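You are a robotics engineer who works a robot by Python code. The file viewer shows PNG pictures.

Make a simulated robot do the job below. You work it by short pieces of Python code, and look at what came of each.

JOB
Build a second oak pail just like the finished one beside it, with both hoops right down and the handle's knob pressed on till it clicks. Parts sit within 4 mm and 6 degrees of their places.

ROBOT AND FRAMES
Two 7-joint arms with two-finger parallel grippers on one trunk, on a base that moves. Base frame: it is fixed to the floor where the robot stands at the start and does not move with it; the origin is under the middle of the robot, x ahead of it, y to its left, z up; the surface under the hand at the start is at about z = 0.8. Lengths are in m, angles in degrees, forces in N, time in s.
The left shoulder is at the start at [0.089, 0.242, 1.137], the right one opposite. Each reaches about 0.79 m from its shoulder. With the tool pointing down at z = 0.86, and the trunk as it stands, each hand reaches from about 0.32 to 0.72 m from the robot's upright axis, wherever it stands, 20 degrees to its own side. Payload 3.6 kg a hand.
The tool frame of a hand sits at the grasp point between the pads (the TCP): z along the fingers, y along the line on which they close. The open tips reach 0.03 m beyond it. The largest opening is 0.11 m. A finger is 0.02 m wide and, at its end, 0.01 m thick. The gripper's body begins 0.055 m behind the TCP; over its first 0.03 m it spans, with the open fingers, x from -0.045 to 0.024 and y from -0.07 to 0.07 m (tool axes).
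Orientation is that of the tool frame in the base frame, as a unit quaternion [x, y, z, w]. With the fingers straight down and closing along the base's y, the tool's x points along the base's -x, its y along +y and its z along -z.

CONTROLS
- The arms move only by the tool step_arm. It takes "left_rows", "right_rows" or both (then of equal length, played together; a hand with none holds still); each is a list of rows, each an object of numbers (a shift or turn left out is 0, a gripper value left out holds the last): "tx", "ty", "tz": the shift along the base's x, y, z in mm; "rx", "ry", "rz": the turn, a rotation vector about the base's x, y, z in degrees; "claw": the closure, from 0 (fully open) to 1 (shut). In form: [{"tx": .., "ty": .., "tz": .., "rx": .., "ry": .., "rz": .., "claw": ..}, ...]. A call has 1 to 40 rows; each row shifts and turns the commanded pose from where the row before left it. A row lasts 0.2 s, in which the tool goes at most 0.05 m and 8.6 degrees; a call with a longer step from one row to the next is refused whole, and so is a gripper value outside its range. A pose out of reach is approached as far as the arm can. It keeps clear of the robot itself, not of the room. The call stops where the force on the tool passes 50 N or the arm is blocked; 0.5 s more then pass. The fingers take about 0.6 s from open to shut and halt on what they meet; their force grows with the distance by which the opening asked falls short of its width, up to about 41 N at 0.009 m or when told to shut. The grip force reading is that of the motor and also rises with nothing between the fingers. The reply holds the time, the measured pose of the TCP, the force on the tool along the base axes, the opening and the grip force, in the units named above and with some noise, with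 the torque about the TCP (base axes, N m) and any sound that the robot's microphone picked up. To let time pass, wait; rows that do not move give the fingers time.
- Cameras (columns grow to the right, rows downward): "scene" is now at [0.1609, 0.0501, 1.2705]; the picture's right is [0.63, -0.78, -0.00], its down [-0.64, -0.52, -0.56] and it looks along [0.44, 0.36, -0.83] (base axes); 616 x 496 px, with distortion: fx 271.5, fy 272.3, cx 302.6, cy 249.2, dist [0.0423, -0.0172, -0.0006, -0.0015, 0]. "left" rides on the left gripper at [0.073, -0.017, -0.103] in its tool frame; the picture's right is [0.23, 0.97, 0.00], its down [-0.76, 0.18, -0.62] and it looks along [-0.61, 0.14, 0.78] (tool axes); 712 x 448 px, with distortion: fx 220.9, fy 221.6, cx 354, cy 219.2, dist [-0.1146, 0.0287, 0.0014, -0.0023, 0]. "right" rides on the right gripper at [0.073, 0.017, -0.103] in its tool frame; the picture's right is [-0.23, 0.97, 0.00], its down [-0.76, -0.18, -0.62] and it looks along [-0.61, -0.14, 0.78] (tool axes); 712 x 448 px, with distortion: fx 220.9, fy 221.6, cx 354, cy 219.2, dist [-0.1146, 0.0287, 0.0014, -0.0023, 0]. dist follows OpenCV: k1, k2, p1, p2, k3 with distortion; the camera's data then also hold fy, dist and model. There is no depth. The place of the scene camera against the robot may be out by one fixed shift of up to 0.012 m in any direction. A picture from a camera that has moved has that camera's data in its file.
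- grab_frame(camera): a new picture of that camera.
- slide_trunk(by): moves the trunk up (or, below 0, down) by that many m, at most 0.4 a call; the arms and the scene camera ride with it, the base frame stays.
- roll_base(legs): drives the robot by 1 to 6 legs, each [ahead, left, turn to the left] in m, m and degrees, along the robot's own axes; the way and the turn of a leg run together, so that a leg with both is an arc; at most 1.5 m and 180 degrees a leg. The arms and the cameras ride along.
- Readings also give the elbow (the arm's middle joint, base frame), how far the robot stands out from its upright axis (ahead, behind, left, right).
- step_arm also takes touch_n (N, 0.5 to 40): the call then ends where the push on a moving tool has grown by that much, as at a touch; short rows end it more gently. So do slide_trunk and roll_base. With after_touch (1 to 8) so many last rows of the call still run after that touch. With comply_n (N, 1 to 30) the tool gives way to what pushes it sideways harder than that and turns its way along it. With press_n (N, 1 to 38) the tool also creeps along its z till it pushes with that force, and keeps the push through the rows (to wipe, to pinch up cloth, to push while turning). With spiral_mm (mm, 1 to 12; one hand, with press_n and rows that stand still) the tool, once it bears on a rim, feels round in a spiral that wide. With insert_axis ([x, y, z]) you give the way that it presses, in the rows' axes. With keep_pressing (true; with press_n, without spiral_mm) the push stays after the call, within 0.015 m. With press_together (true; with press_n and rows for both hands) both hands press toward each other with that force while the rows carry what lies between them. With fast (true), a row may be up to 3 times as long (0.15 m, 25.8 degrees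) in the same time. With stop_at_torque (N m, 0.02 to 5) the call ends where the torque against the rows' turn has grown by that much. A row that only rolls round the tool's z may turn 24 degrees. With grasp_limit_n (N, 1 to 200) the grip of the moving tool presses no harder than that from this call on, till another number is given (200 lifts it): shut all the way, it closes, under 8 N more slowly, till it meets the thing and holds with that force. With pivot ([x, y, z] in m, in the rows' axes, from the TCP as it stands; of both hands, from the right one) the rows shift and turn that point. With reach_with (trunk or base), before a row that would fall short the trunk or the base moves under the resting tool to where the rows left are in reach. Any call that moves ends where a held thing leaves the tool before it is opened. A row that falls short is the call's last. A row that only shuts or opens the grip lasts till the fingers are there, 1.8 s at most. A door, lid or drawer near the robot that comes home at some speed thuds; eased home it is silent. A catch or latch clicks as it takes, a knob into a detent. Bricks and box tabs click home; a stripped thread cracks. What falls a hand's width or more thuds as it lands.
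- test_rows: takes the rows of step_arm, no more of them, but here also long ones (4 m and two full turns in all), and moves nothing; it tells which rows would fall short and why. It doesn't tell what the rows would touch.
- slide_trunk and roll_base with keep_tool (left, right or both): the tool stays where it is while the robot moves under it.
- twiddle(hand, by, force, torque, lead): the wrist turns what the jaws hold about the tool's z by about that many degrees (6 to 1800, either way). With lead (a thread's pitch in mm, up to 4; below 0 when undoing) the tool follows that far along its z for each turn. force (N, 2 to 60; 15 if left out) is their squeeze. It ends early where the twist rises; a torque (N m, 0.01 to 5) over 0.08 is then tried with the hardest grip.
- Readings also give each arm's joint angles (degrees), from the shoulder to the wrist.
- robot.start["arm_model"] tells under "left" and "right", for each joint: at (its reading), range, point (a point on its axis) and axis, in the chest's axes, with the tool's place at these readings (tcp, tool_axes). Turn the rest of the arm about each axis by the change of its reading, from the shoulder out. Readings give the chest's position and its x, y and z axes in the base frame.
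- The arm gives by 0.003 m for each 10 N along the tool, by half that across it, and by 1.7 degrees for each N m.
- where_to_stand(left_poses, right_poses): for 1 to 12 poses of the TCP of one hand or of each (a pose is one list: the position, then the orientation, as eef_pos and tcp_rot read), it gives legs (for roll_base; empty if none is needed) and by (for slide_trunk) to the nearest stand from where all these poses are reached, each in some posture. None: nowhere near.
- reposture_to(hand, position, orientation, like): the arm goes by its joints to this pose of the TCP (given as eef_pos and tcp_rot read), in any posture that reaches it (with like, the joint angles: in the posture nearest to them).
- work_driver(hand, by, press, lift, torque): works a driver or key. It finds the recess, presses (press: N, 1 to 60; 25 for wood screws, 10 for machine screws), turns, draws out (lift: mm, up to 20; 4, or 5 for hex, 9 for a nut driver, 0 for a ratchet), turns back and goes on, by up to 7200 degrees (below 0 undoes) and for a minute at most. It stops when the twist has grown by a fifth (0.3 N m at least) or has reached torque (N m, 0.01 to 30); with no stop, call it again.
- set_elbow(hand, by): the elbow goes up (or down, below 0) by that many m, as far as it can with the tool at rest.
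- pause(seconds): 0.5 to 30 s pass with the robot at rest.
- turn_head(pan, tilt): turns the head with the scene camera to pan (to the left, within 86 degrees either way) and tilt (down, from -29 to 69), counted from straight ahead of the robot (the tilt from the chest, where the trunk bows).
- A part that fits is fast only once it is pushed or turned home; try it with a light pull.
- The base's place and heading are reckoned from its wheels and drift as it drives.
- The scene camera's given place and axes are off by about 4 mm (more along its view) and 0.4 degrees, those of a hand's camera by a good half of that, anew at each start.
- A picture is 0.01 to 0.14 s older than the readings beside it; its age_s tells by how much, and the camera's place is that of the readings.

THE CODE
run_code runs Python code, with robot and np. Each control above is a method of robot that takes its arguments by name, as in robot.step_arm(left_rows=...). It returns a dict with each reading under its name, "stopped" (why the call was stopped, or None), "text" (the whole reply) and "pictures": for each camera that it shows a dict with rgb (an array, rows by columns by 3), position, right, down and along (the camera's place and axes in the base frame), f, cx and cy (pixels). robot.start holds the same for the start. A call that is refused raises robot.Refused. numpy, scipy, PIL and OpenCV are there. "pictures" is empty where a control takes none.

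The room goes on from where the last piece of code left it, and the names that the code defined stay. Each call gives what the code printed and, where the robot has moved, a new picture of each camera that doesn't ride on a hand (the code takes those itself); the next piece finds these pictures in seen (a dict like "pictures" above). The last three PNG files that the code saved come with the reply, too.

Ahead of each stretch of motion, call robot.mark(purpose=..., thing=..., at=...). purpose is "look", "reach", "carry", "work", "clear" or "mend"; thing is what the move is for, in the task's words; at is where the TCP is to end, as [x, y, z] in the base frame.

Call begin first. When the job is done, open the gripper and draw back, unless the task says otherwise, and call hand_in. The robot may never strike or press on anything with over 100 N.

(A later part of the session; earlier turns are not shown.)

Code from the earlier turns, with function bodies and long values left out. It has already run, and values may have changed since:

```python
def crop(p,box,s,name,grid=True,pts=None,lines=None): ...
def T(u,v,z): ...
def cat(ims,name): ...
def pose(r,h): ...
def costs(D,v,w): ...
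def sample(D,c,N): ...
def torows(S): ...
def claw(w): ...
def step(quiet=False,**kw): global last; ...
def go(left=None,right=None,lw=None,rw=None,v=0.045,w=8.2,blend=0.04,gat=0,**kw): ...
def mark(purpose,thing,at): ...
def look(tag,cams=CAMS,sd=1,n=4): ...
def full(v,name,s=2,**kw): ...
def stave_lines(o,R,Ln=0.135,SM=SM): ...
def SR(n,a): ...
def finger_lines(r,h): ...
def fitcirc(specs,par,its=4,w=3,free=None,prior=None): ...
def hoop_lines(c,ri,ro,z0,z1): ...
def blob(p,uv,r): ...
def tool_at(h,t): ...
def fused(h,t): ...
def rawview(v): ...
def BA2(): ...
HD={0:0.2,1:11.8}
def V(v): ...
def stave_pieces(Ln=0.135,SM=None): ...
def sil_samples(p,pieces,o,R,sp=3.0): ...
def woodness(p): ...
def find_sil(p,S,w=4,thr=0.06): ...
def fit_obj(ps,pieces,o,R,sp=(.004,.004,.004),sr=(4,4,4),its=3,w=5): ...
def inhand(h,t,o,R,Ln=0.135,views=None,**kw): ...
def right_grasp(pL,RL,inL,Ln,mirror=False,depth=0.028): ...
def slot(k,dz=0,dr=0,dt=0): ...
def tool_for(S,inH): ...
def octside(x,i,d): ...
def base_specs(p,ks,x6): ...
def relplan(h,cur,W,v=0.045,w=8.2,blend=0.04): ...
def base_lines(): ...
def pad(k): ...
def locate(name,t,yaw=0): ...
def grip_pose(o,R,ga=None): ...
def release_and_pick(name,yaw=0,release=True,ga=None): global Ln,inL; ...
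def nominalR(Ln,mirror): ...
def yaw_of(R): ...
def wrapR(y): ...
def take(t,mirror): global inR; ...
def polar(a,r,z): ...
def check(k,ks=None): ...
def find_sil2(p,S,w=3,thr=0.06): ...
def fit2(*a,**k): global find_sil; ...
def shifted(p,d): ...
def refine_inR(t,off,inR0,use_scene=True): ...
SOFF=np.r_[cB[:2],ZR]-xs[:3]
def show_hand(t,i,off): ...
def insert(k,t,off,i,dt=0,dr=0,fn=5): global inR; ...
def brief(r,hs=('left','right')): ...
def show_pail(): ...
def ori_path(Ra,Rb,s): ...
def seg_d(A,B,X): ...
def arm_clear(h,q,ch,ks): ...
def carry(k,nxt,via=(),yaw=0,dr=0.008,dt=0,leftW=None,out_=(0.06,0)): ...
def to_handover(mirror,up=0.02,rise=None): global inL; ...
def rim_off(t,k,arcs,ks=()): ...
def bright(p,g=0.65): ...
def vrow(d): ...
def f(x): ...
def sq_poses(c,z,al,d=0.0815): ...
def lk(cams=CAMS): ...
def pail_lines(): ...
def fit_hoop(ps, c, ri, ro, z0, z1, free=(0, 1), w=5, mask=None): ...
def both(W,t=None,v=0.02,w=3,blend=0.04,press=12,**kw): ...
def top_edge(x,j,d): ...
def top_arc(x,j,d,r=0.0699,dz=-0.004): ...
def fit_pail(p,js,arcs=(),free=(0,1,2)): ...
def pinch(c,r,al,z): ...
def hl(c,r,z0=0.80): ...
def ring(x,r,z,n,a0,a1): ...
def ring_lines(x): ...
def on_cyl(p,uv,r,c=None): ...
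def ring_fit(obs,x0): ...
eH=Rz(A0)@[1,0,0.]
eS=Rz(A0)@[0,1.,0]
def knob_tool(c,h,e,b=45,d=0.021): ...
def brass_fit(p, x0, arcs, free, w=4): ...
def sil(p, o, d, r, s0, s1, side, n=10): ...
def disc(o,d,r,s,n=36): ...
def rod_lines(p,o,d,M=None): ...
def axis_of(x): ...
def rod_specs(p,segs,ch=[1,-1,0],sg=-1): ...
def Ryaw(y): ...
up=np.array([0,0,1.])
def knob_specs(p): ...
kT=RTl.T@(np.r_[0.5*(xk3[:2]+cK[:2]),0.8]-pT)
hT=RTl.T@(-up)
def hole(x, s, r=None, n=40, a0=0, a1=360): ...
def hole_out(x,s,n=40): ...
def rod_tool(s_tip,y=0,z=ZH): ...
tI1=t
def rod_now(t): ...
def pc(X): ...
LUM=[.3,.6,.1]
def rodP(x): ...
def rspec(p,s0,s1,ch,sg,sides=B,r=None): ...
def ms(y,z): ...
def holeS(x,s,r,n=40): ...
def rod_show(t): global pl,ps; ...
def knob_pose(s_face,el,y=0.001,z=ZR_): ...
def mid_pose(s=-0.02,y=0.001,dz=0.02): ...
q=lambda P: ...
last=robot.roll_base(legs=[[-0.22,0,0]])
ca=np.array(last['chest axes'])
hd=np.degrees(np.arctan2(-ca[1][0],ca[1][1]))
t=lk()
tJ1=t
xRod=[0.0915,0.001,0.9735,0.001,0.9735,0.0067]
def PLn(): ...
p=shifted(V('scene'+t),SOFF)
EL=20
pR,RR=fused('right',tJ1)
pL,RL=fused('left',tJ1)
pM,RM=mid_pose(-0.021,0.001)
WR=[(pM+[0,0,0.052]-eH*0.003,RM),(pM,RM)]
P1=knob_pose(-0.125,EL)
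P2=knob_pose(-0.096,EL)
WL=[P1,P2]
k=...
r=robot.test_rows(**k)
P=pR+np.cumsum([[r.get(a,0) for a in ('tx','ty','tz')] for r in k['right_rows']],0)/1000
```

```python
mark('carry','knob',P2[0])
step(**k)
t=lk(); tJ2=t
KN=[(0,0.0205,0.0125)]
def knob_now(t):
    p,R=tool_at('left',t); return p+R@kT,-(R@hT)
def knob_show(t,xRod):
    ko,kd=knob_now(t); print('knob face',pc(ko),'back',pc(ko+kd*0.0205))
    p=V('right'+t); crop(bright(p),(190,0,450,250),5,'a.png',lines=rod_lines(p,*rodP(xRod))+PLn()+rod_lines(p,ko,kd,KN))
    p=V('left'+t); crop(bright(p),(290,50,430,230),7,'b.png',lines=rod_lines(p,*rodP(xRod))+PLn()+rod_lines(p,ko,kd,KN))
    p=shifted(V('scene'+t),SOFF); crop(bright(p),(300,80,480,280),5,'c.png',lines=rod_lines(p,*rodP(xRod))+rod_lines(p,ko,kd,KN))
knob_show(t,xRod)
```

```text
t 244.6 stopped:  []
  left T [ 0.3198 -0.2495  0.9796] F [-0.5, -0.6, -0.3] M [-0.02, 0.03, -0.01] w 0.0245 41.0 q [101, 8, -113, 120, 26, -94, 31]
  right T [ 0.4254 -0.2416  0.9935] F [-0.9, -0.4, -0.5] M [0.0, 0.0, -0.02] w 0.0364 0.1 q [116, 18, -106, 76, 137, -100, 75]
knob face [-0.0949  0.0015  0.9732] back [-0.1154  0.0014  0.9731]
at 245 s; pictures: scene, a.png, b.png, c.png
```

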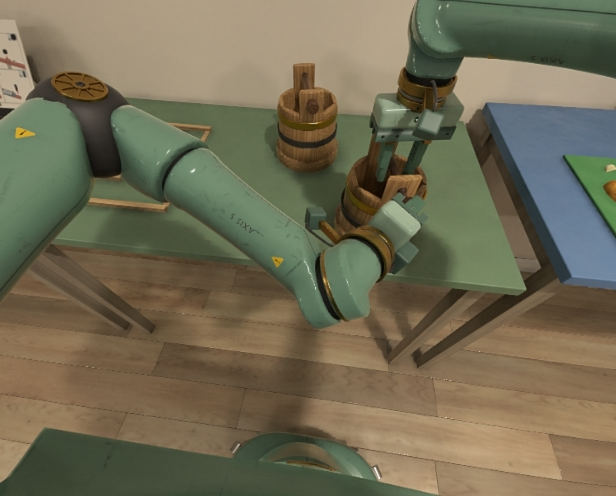

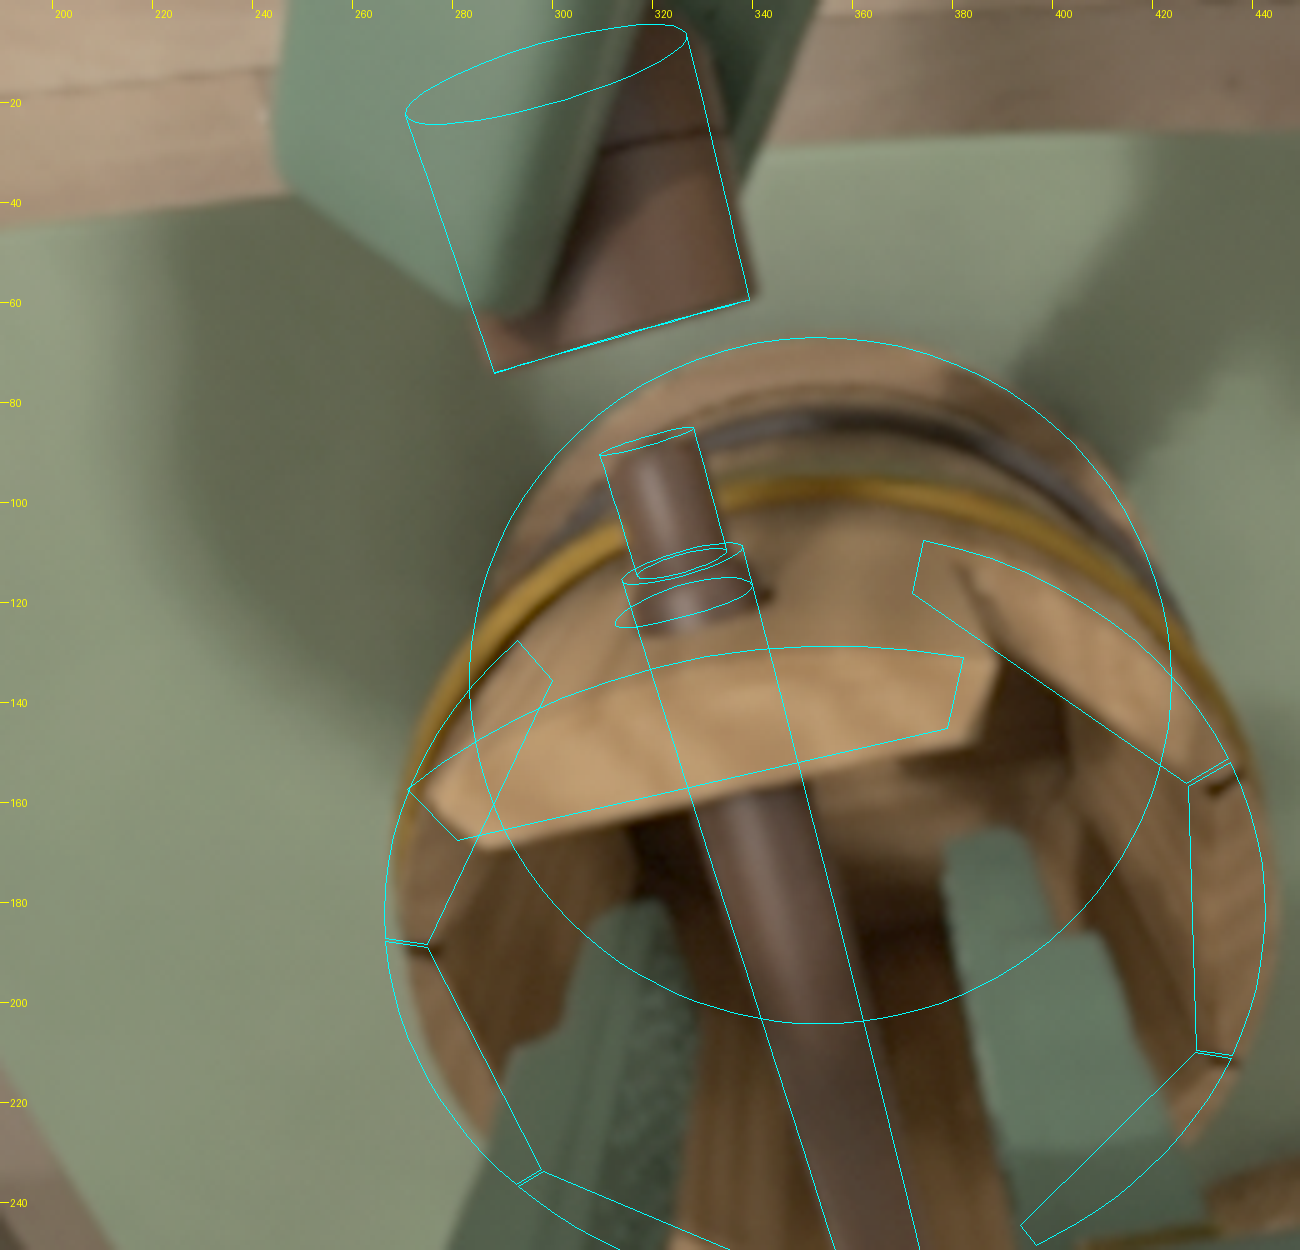

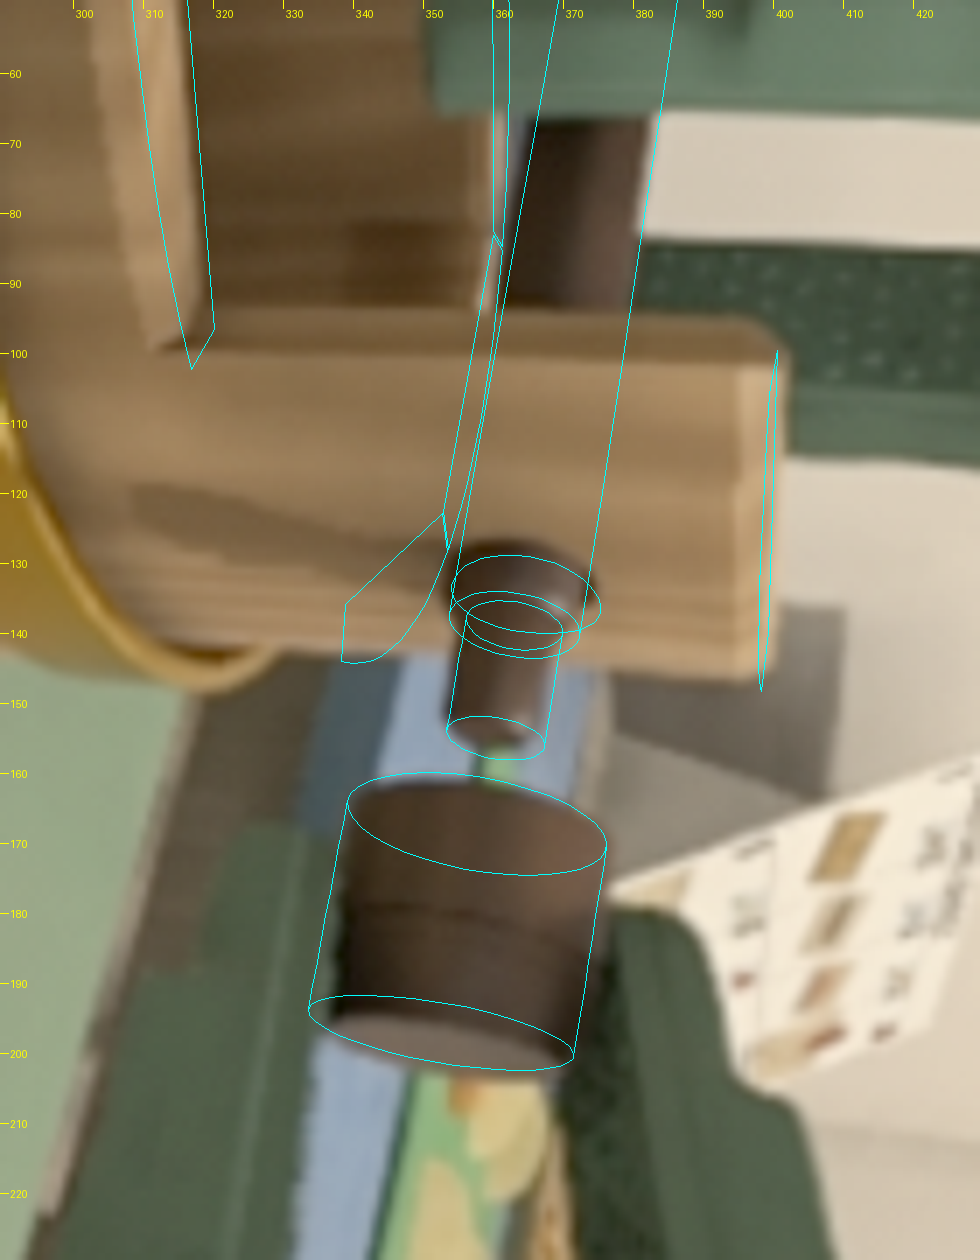

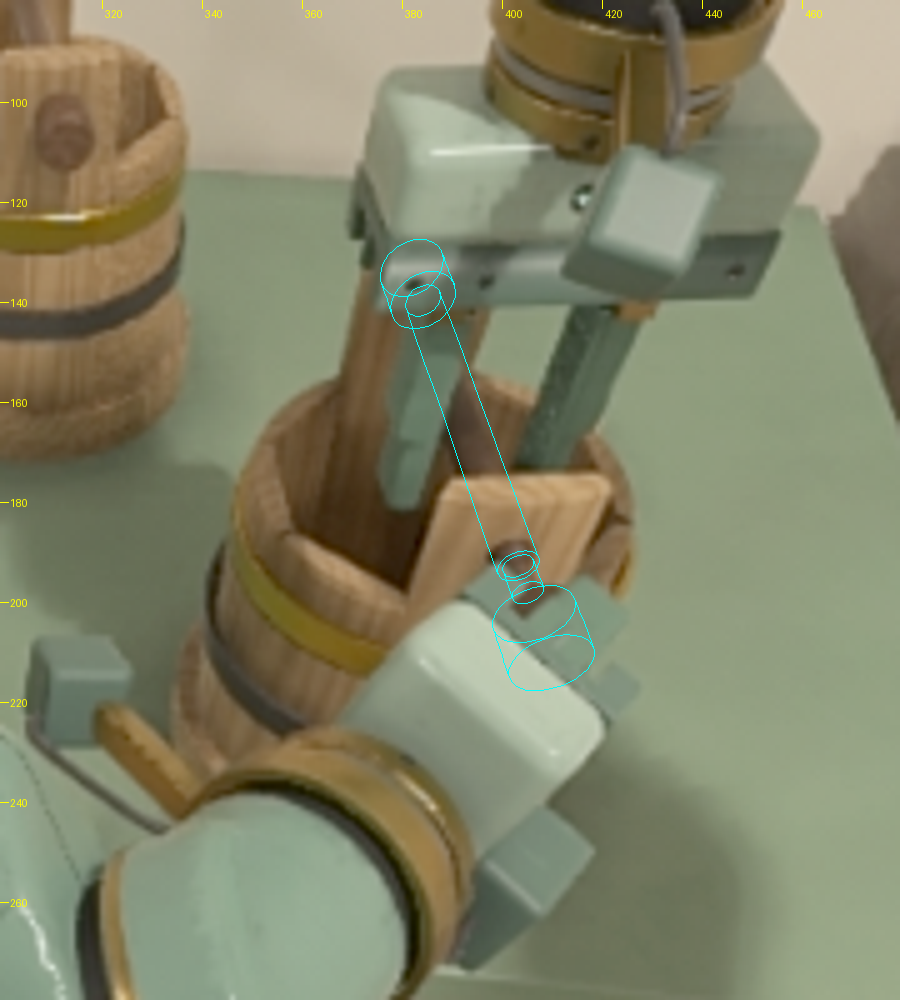

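```python
pr=V('right'+tJ2); pl=V('left'+tJ2)
x0=[0.0925,0.001,0.9732,0.001,0.9732,0.0067]
x,m,n=fitcirc(rspec(pr,0.07,0.14,[1,0,-1],1)+rspec(pr,0.167,0.175,[1,0,-1],1,r=0.005)+rspec(pl,0.170,0.175,LUM,1,r=0.005)+rspec(pl,0.12,0.128,LUM,1),x0,free=[1,3,4],w=2.5); print(x.round(4),m,n)
pT,RTl=tool_at('right',tJ2); o,d=rodP(x)
print('tool',pc(pT),'rod in tool',RTl.T@(o+d*0.114-pT),RTl.T@d)
# reference: the same measure while the head was gripped
p=V('right'+tI1); xr,m,n=fitcirc(rspec(p,0.03,0.1,[1,-1,0],-1),[0.2586,0,0.9754,0,0.975,0.0068],free=[1,3,5],w=2.5)
pT1,RT1=tool_at('right',tI1); o1,d1=rodP(xr); print('ref',RT1.T@(o1+d1*0.01-pT1),RT1.T@d1,xr[5])
crop(bright(pr),(280,70,410,260),6,'a.png',lines=rod_lines(pr,o,d)+finger_lines(last,'right'))
```

```text
[0.0925 0.0024 0.9732 0.0014 0.9728 0.0067] 0.39411068498780977 22
tool [-0.0219  0.0037  0.994 ] rod in tool [-0.0003 -0.002   0.0211] [ 1.     -0.0011  0.0004]
ref [ 0.0005 -0.0003  0.0164] [1.     0.0079 0.0002] 0.00694892119184504
at 245 s; pictures: a.png
```

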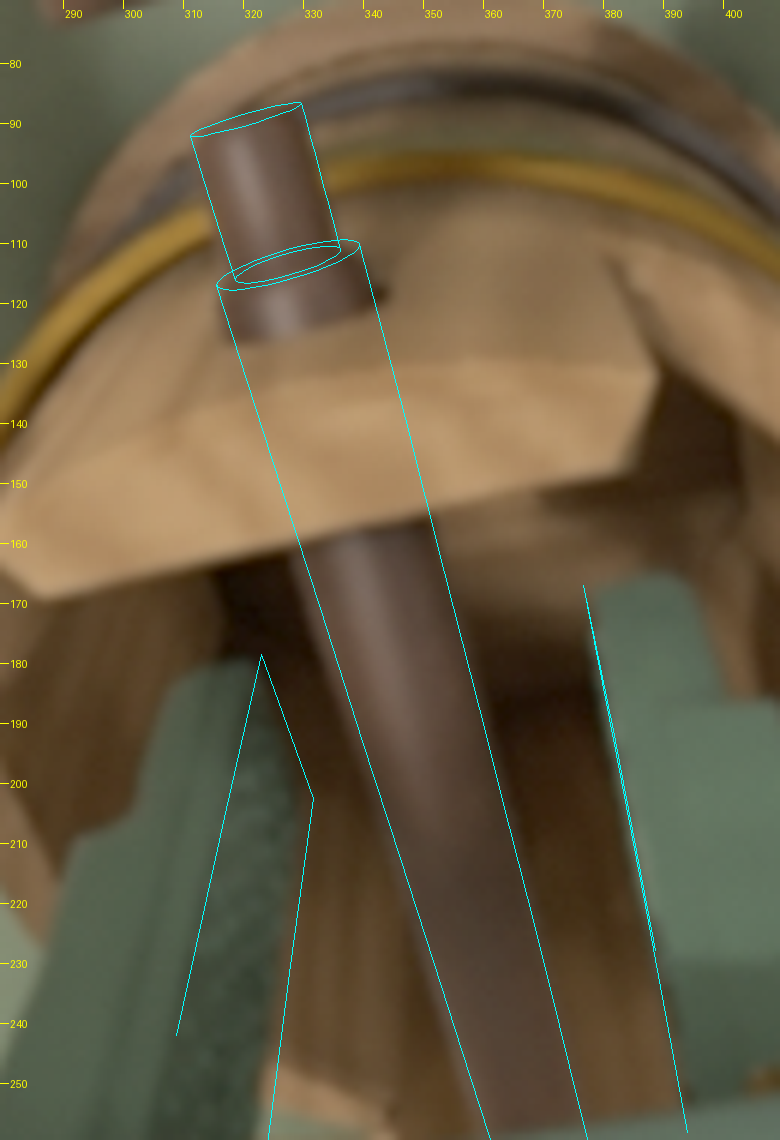

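```python
r0=vrow(-eS*1.3-up*6); r0['claw']=claw(0.022)
mark('reach','handle',pose(last,'right')[0]-eS*0.0013-up*0.006)
step(right_rows=[r0,{},{'claw':1.0}])
t=lk(); tJ3=t
pr=V('right'+t); pl=V('left'+t)
ko,kd=knob_now(t); print(pc(ko),pc(tool_at('right',t)[0]))
xRod=[0.0925,0.002,0.973,0.002,0.973,0.0067]
a=crop(bright(pr),(270,0,370,135),7,'a.png'); b=crop(bright(pr),(270,0,370,135),7,'a.png',lines=rod_lines(pr,*rodP(xRod))+rod_lines(pr,ko,kd,KN)); cat([a,b],'a.png')
a=crop(bright(pl),(325,115,395,210),10,'b.png'); b=crop(bright(pl),(325,115,395,210),10,'b.png',lines=rod_lines(pl,*rodP(xRod))+rod_lines(pl,ko,kd,KN)); cat([a,b],'b.png')
```

```text
t 245.6 stopped:  ['left_mean force: [-0.24, 0.06, 0.1]', 'right_mean force: [-0.31, 0.29, 0.3]']
  left T [ 0.3196 -0.2495  0.9796] F [-0.4, 0.4, 0.3] M [0.06, -0.05, 0.05] w 0.0245 40.9 q [101, 8, -113, 120, 27, -94, 31]
  right T [ 0.4264 -0.2443  0.9871] F [-1.0, 1.0, 0.2] M [-0.03, -0.02, -0.03] w 0.0123 40.6 q [115, 18, -106, 76, 136, -99, 75]
[-0.095   0.0016  0.9732] [-0.0217  0.0009  0.987 ]
at 246 s; pictures: scene, a.png, b.png
```

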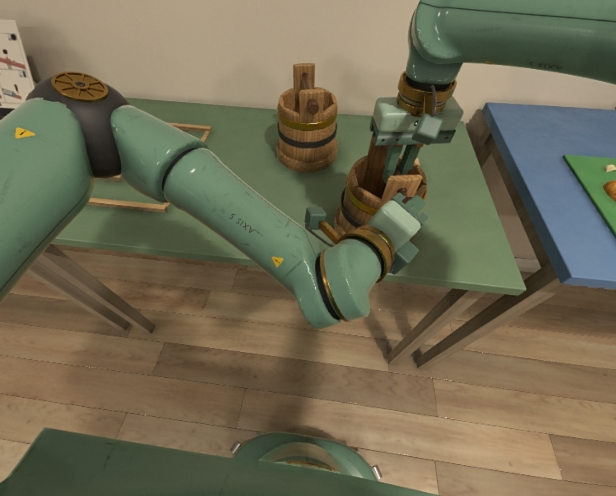

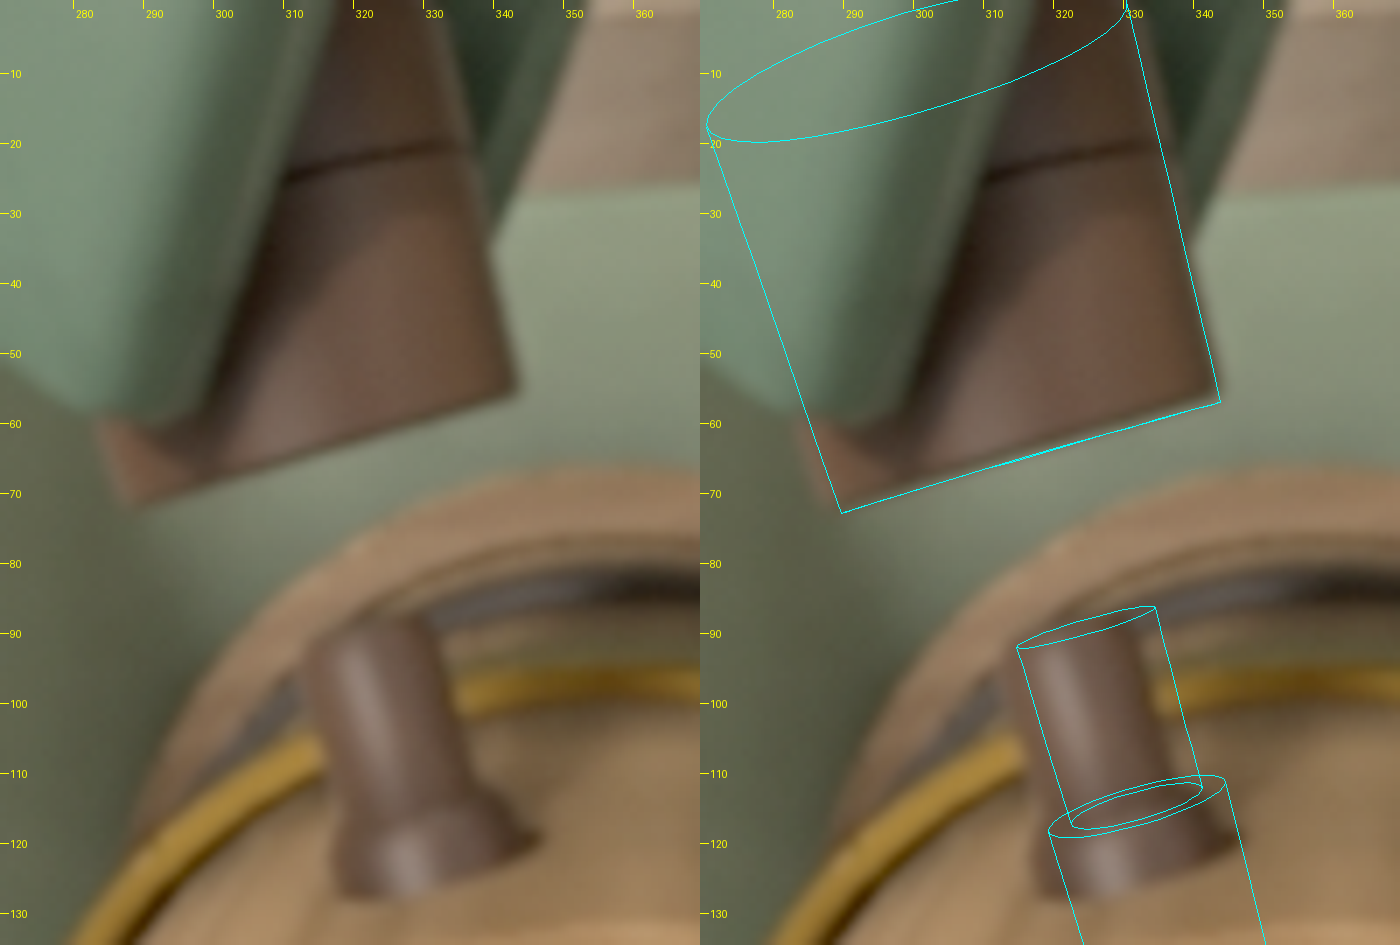

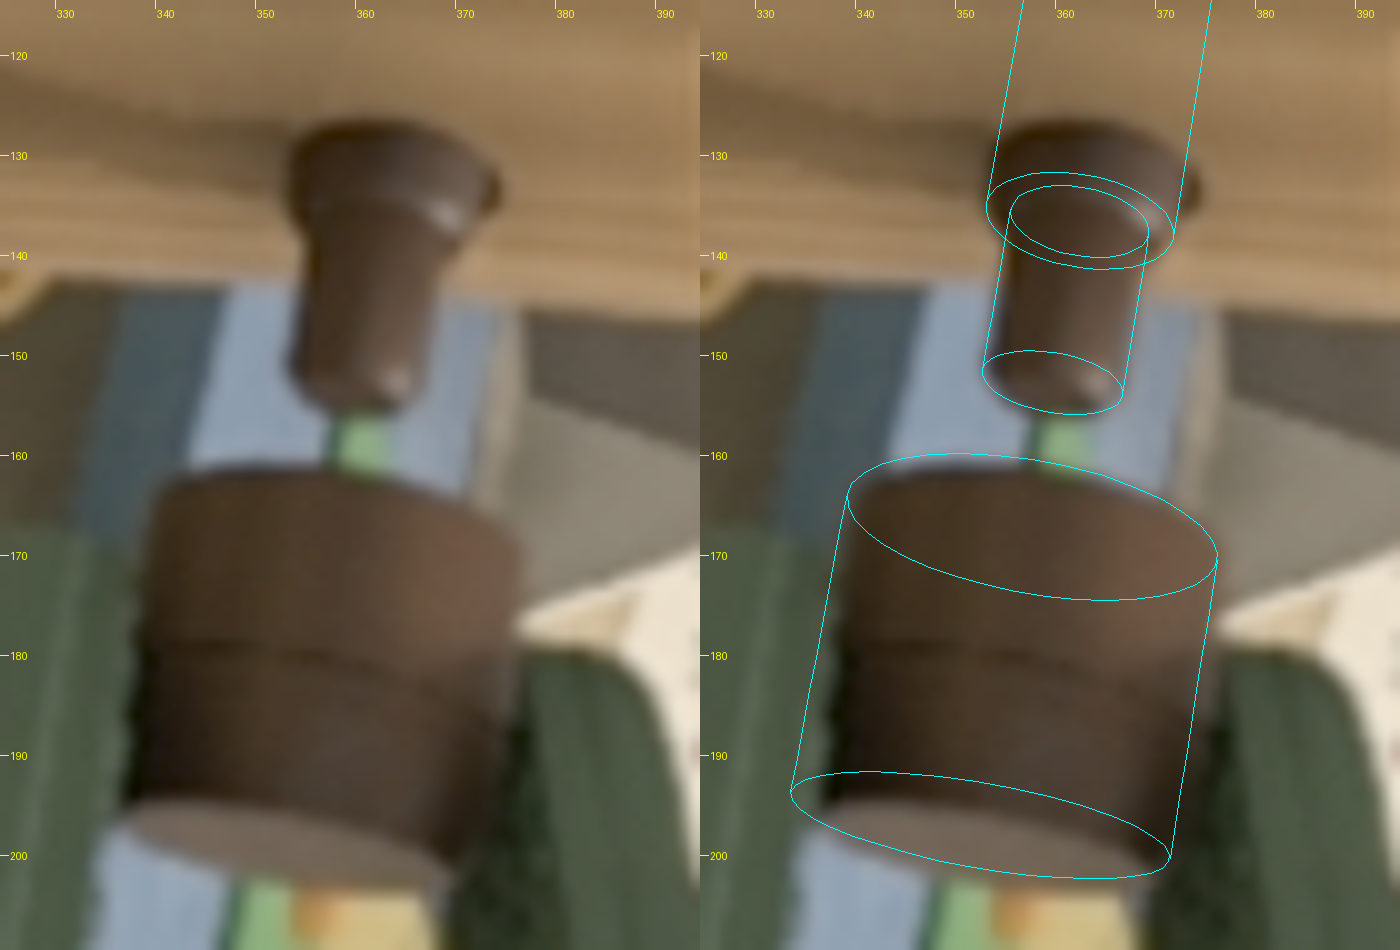

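```python
mark('work','knob',knob_pose(-0.0725,EL)[0])
rows=[vrow(eH*3-eS*0.3-up*0.25),vrow(eH*3-eS*0.3-up*0.25)]+[vrow(eH*s) for s in [2.5,1.5,1.5,1.5,1.5,1.5,1.5,1.5,1.5,1.5,1.5,1.5]]
step(left_rows=rows,touch_n=4)
def knob_look():
    global pr,pl
    t=lk(); pr=V('right'+t); pl=V('left'+t)
    ko,kd=knob_now(t); print('knob face',pc(ko),'right tcp',pc(tool_at('right',t)[0]))
    crop(bright(pr),(250,0,430,230),5,'a.png'); crop(bright(pl),(300,100,430,230),7,'b.png'); return t
tJ4=knob_look()
```

```text
t 249.2 stopped: stopped in row 14 (left hand): the force on the tool changed by as much as was asked; the  ['heard: snap']
  left T [ 0.3413 -0.2476  0.9789] F [0.1, 1.8, -0.3] M [-0.04, 0.08, 0.04] w 0.0245 41.1 q [102, 9, -113, 117, 24, -88, 29]
  right T [ 0.4266 -0.2437  0.9878] F [-0.9, -0.1, -0.5] M [0.06, -0.05, 0.07] w 0.0123 40.4 q [115, 18, -106, 76, 137, -100, 75]
knob face [-0.0733  0.0004  0.9732] right tcp [-0.0208  0.0009  0.9885]
at 249 s; pictures: scene, a.png, b.png
```

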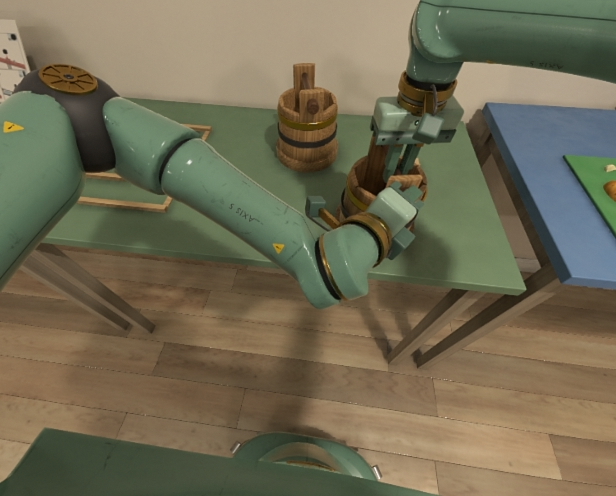

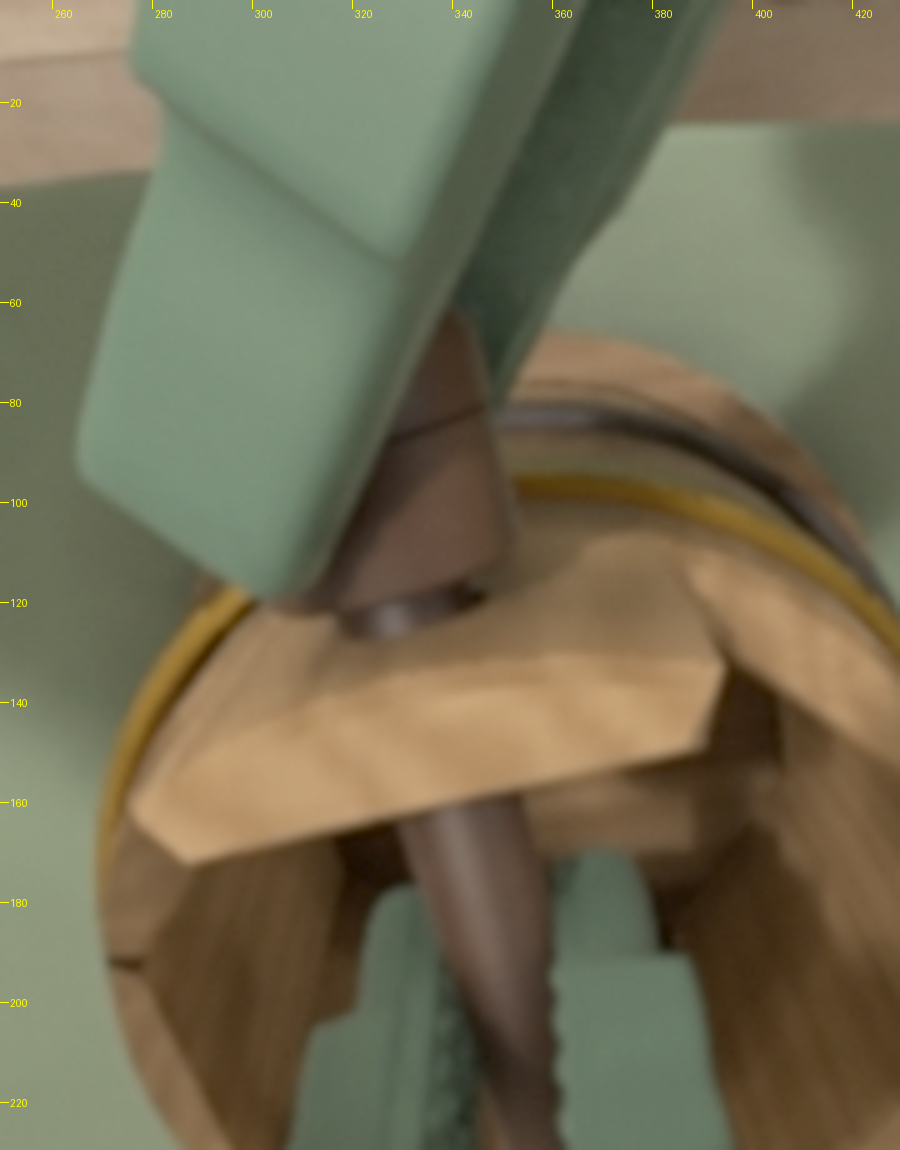

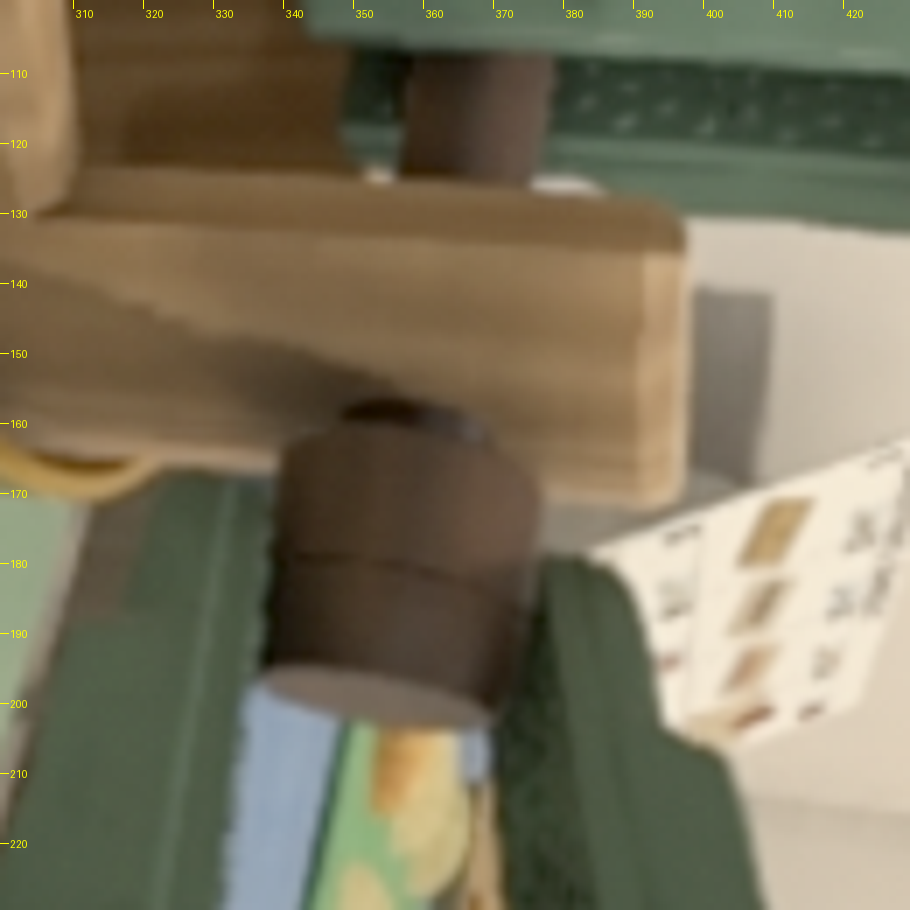

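```python
mark('work','knob',pose(last,'left')[0]-eH*0.002)
step(left_rows=[vrow(-eH*0.7),vrow(-eH*0.7),vrow(-eH*0.6),{},{},{}])
for h in ('left','right'): print(h,'axial force',np.array(last[h+'_mean force'])@eH if h+'_mean force' in last else None)
tJ5=knob_look()
```

```text
t 250.4 stopped:  ['left_mean force: [3.83, 3.19, 0.53]', 'right_mean force: [-3.33, -2.35, -0.23]']
  left T [ 0.3407 -0.2479  0.9785] F [4.0, 4.4, 0.3] M [-0.01, 0.04, 0.07] w 0.0245 40.8 q [102, 9, -113, 117, 24, -88, 29]
  right T [ 0.4261 -0.2439  0.9875] F [-3.6, -1.8, -0.7] M [0.06, -0.08, 0.0] w 0.0123 41.4 q [115, 18, -106, 76, 136, -99, 75]
left axial force 4.959039264957492
right axial force -4.074798439764543
knob face [-0.0737  0.0004  0.9727] right tcp [-0.0214  0.0009  0.9881]
at 250 s; pictures: scene, a.png, b.png
```

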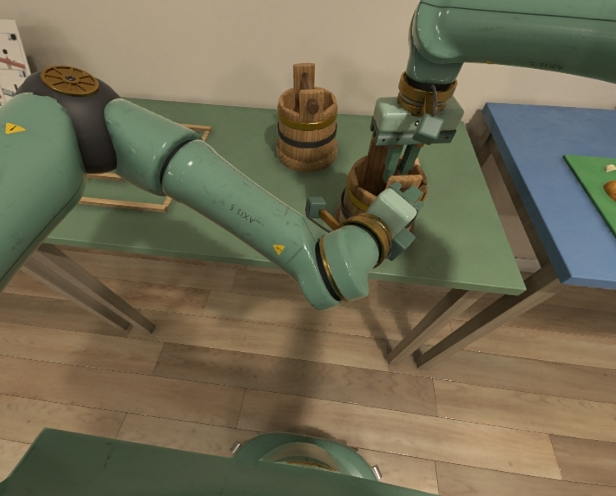

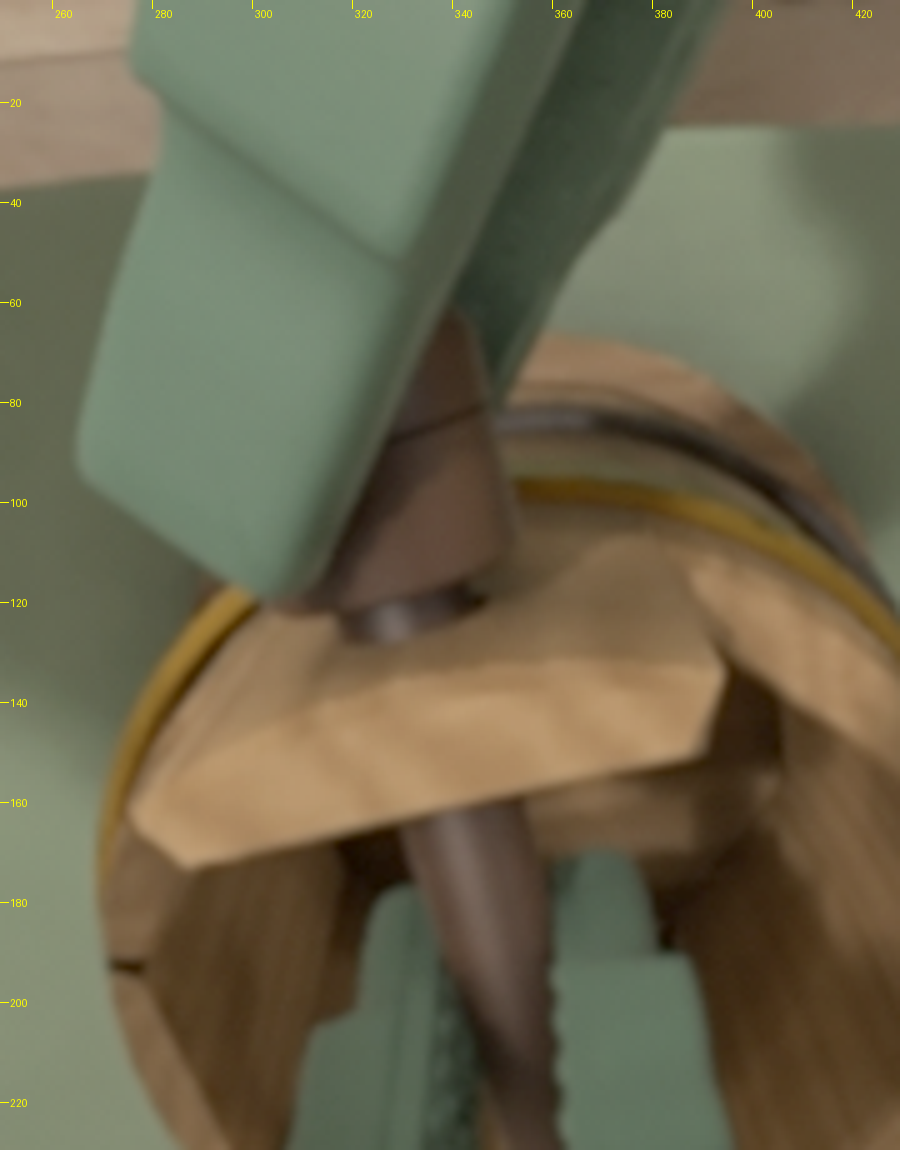

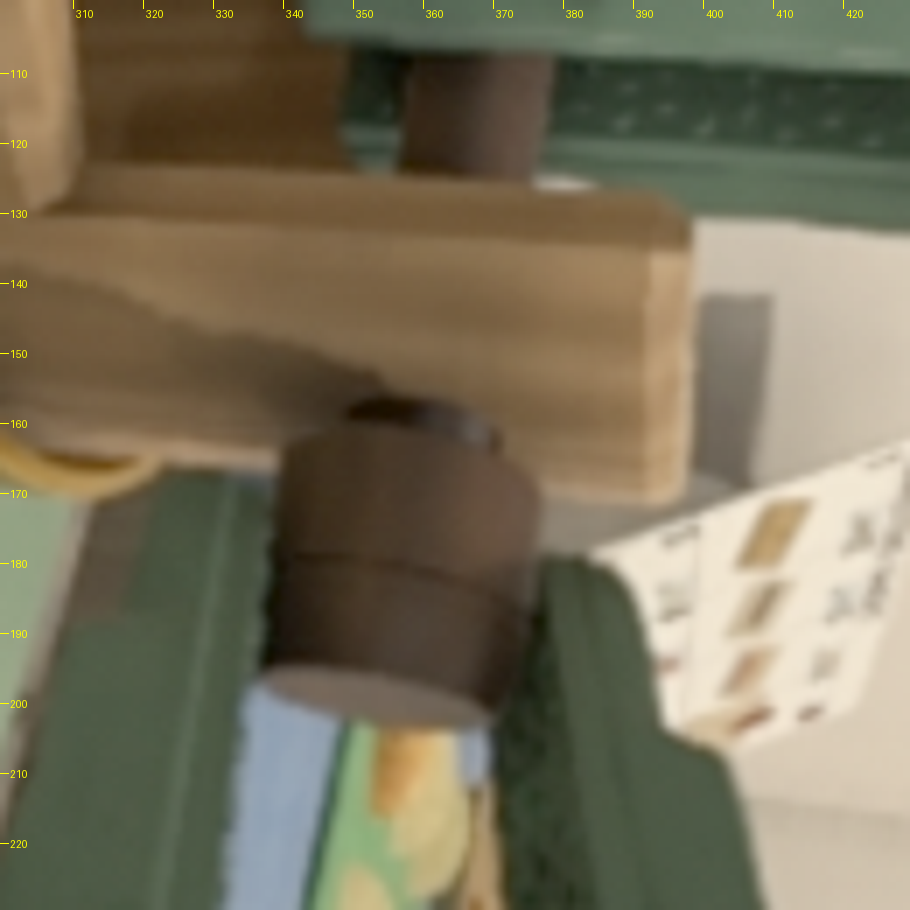

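```python
pL,RL=pose(last,'left'); pR,RR=pose(last,'right')
WL=[(pL-eH*0.028+eS*0.02+up*0.007,RL),(pL-eH*0.045+eS*0.085+up*0.03,RL)]
WR=[(pR+up*0.065,RR),(pR+up*0.105-eS*0.09-eH*0.02,RR)]
kl=[{'claw':claw(0.045)},{}]+relplan('left',(pL,RL),WL,v=0.02,blend=0.02)
kr=[{},{'claw':claw(0.04)},{},{}]+relplan('right',(pR,RR),WR,v=0.03,blend=0.02)
k=pad({'left_rows':kl,'right_rows':kr})
r=robot.test_rows(**k); print(r['text'][:500])
if r['text'].startswith('every row'):
    mark('clear','knob',WL[-1][0])
    step(left_rows=[{'claw':claw(0.045)}],quiet=True)
    k=pad({'left_rows':kl[2:],'right_rows':kr[1:]})
    step(**k)
    t=lk(); tF=t
    crop(bright(V('scene'+t)),(260,50,450,270),5,'a.png'); full('left'+t,'b.png'); full('right'+t,'c.png')
```

```text
every row is in reach
t 254.4 stopped:  []
  left T [ 0.2789 -0.1725  1.0087] F [0.3, 0.5, -0.1] M [0.02, 0.05, 0.02] w 0.0451 0.0 q [103, 21, -112, 140, 29, -102, 32]
  right T [ 0.4237 -0.3373  1.0926] F [0.2, -0.6, -0.2] M [0.03, 0.0, 0.02] w 0.0405 0.0 q [126, 29, -105, 76, 150, -114, 72]
at 254 s; pictures: scene, a.png, b.png, c.png
```

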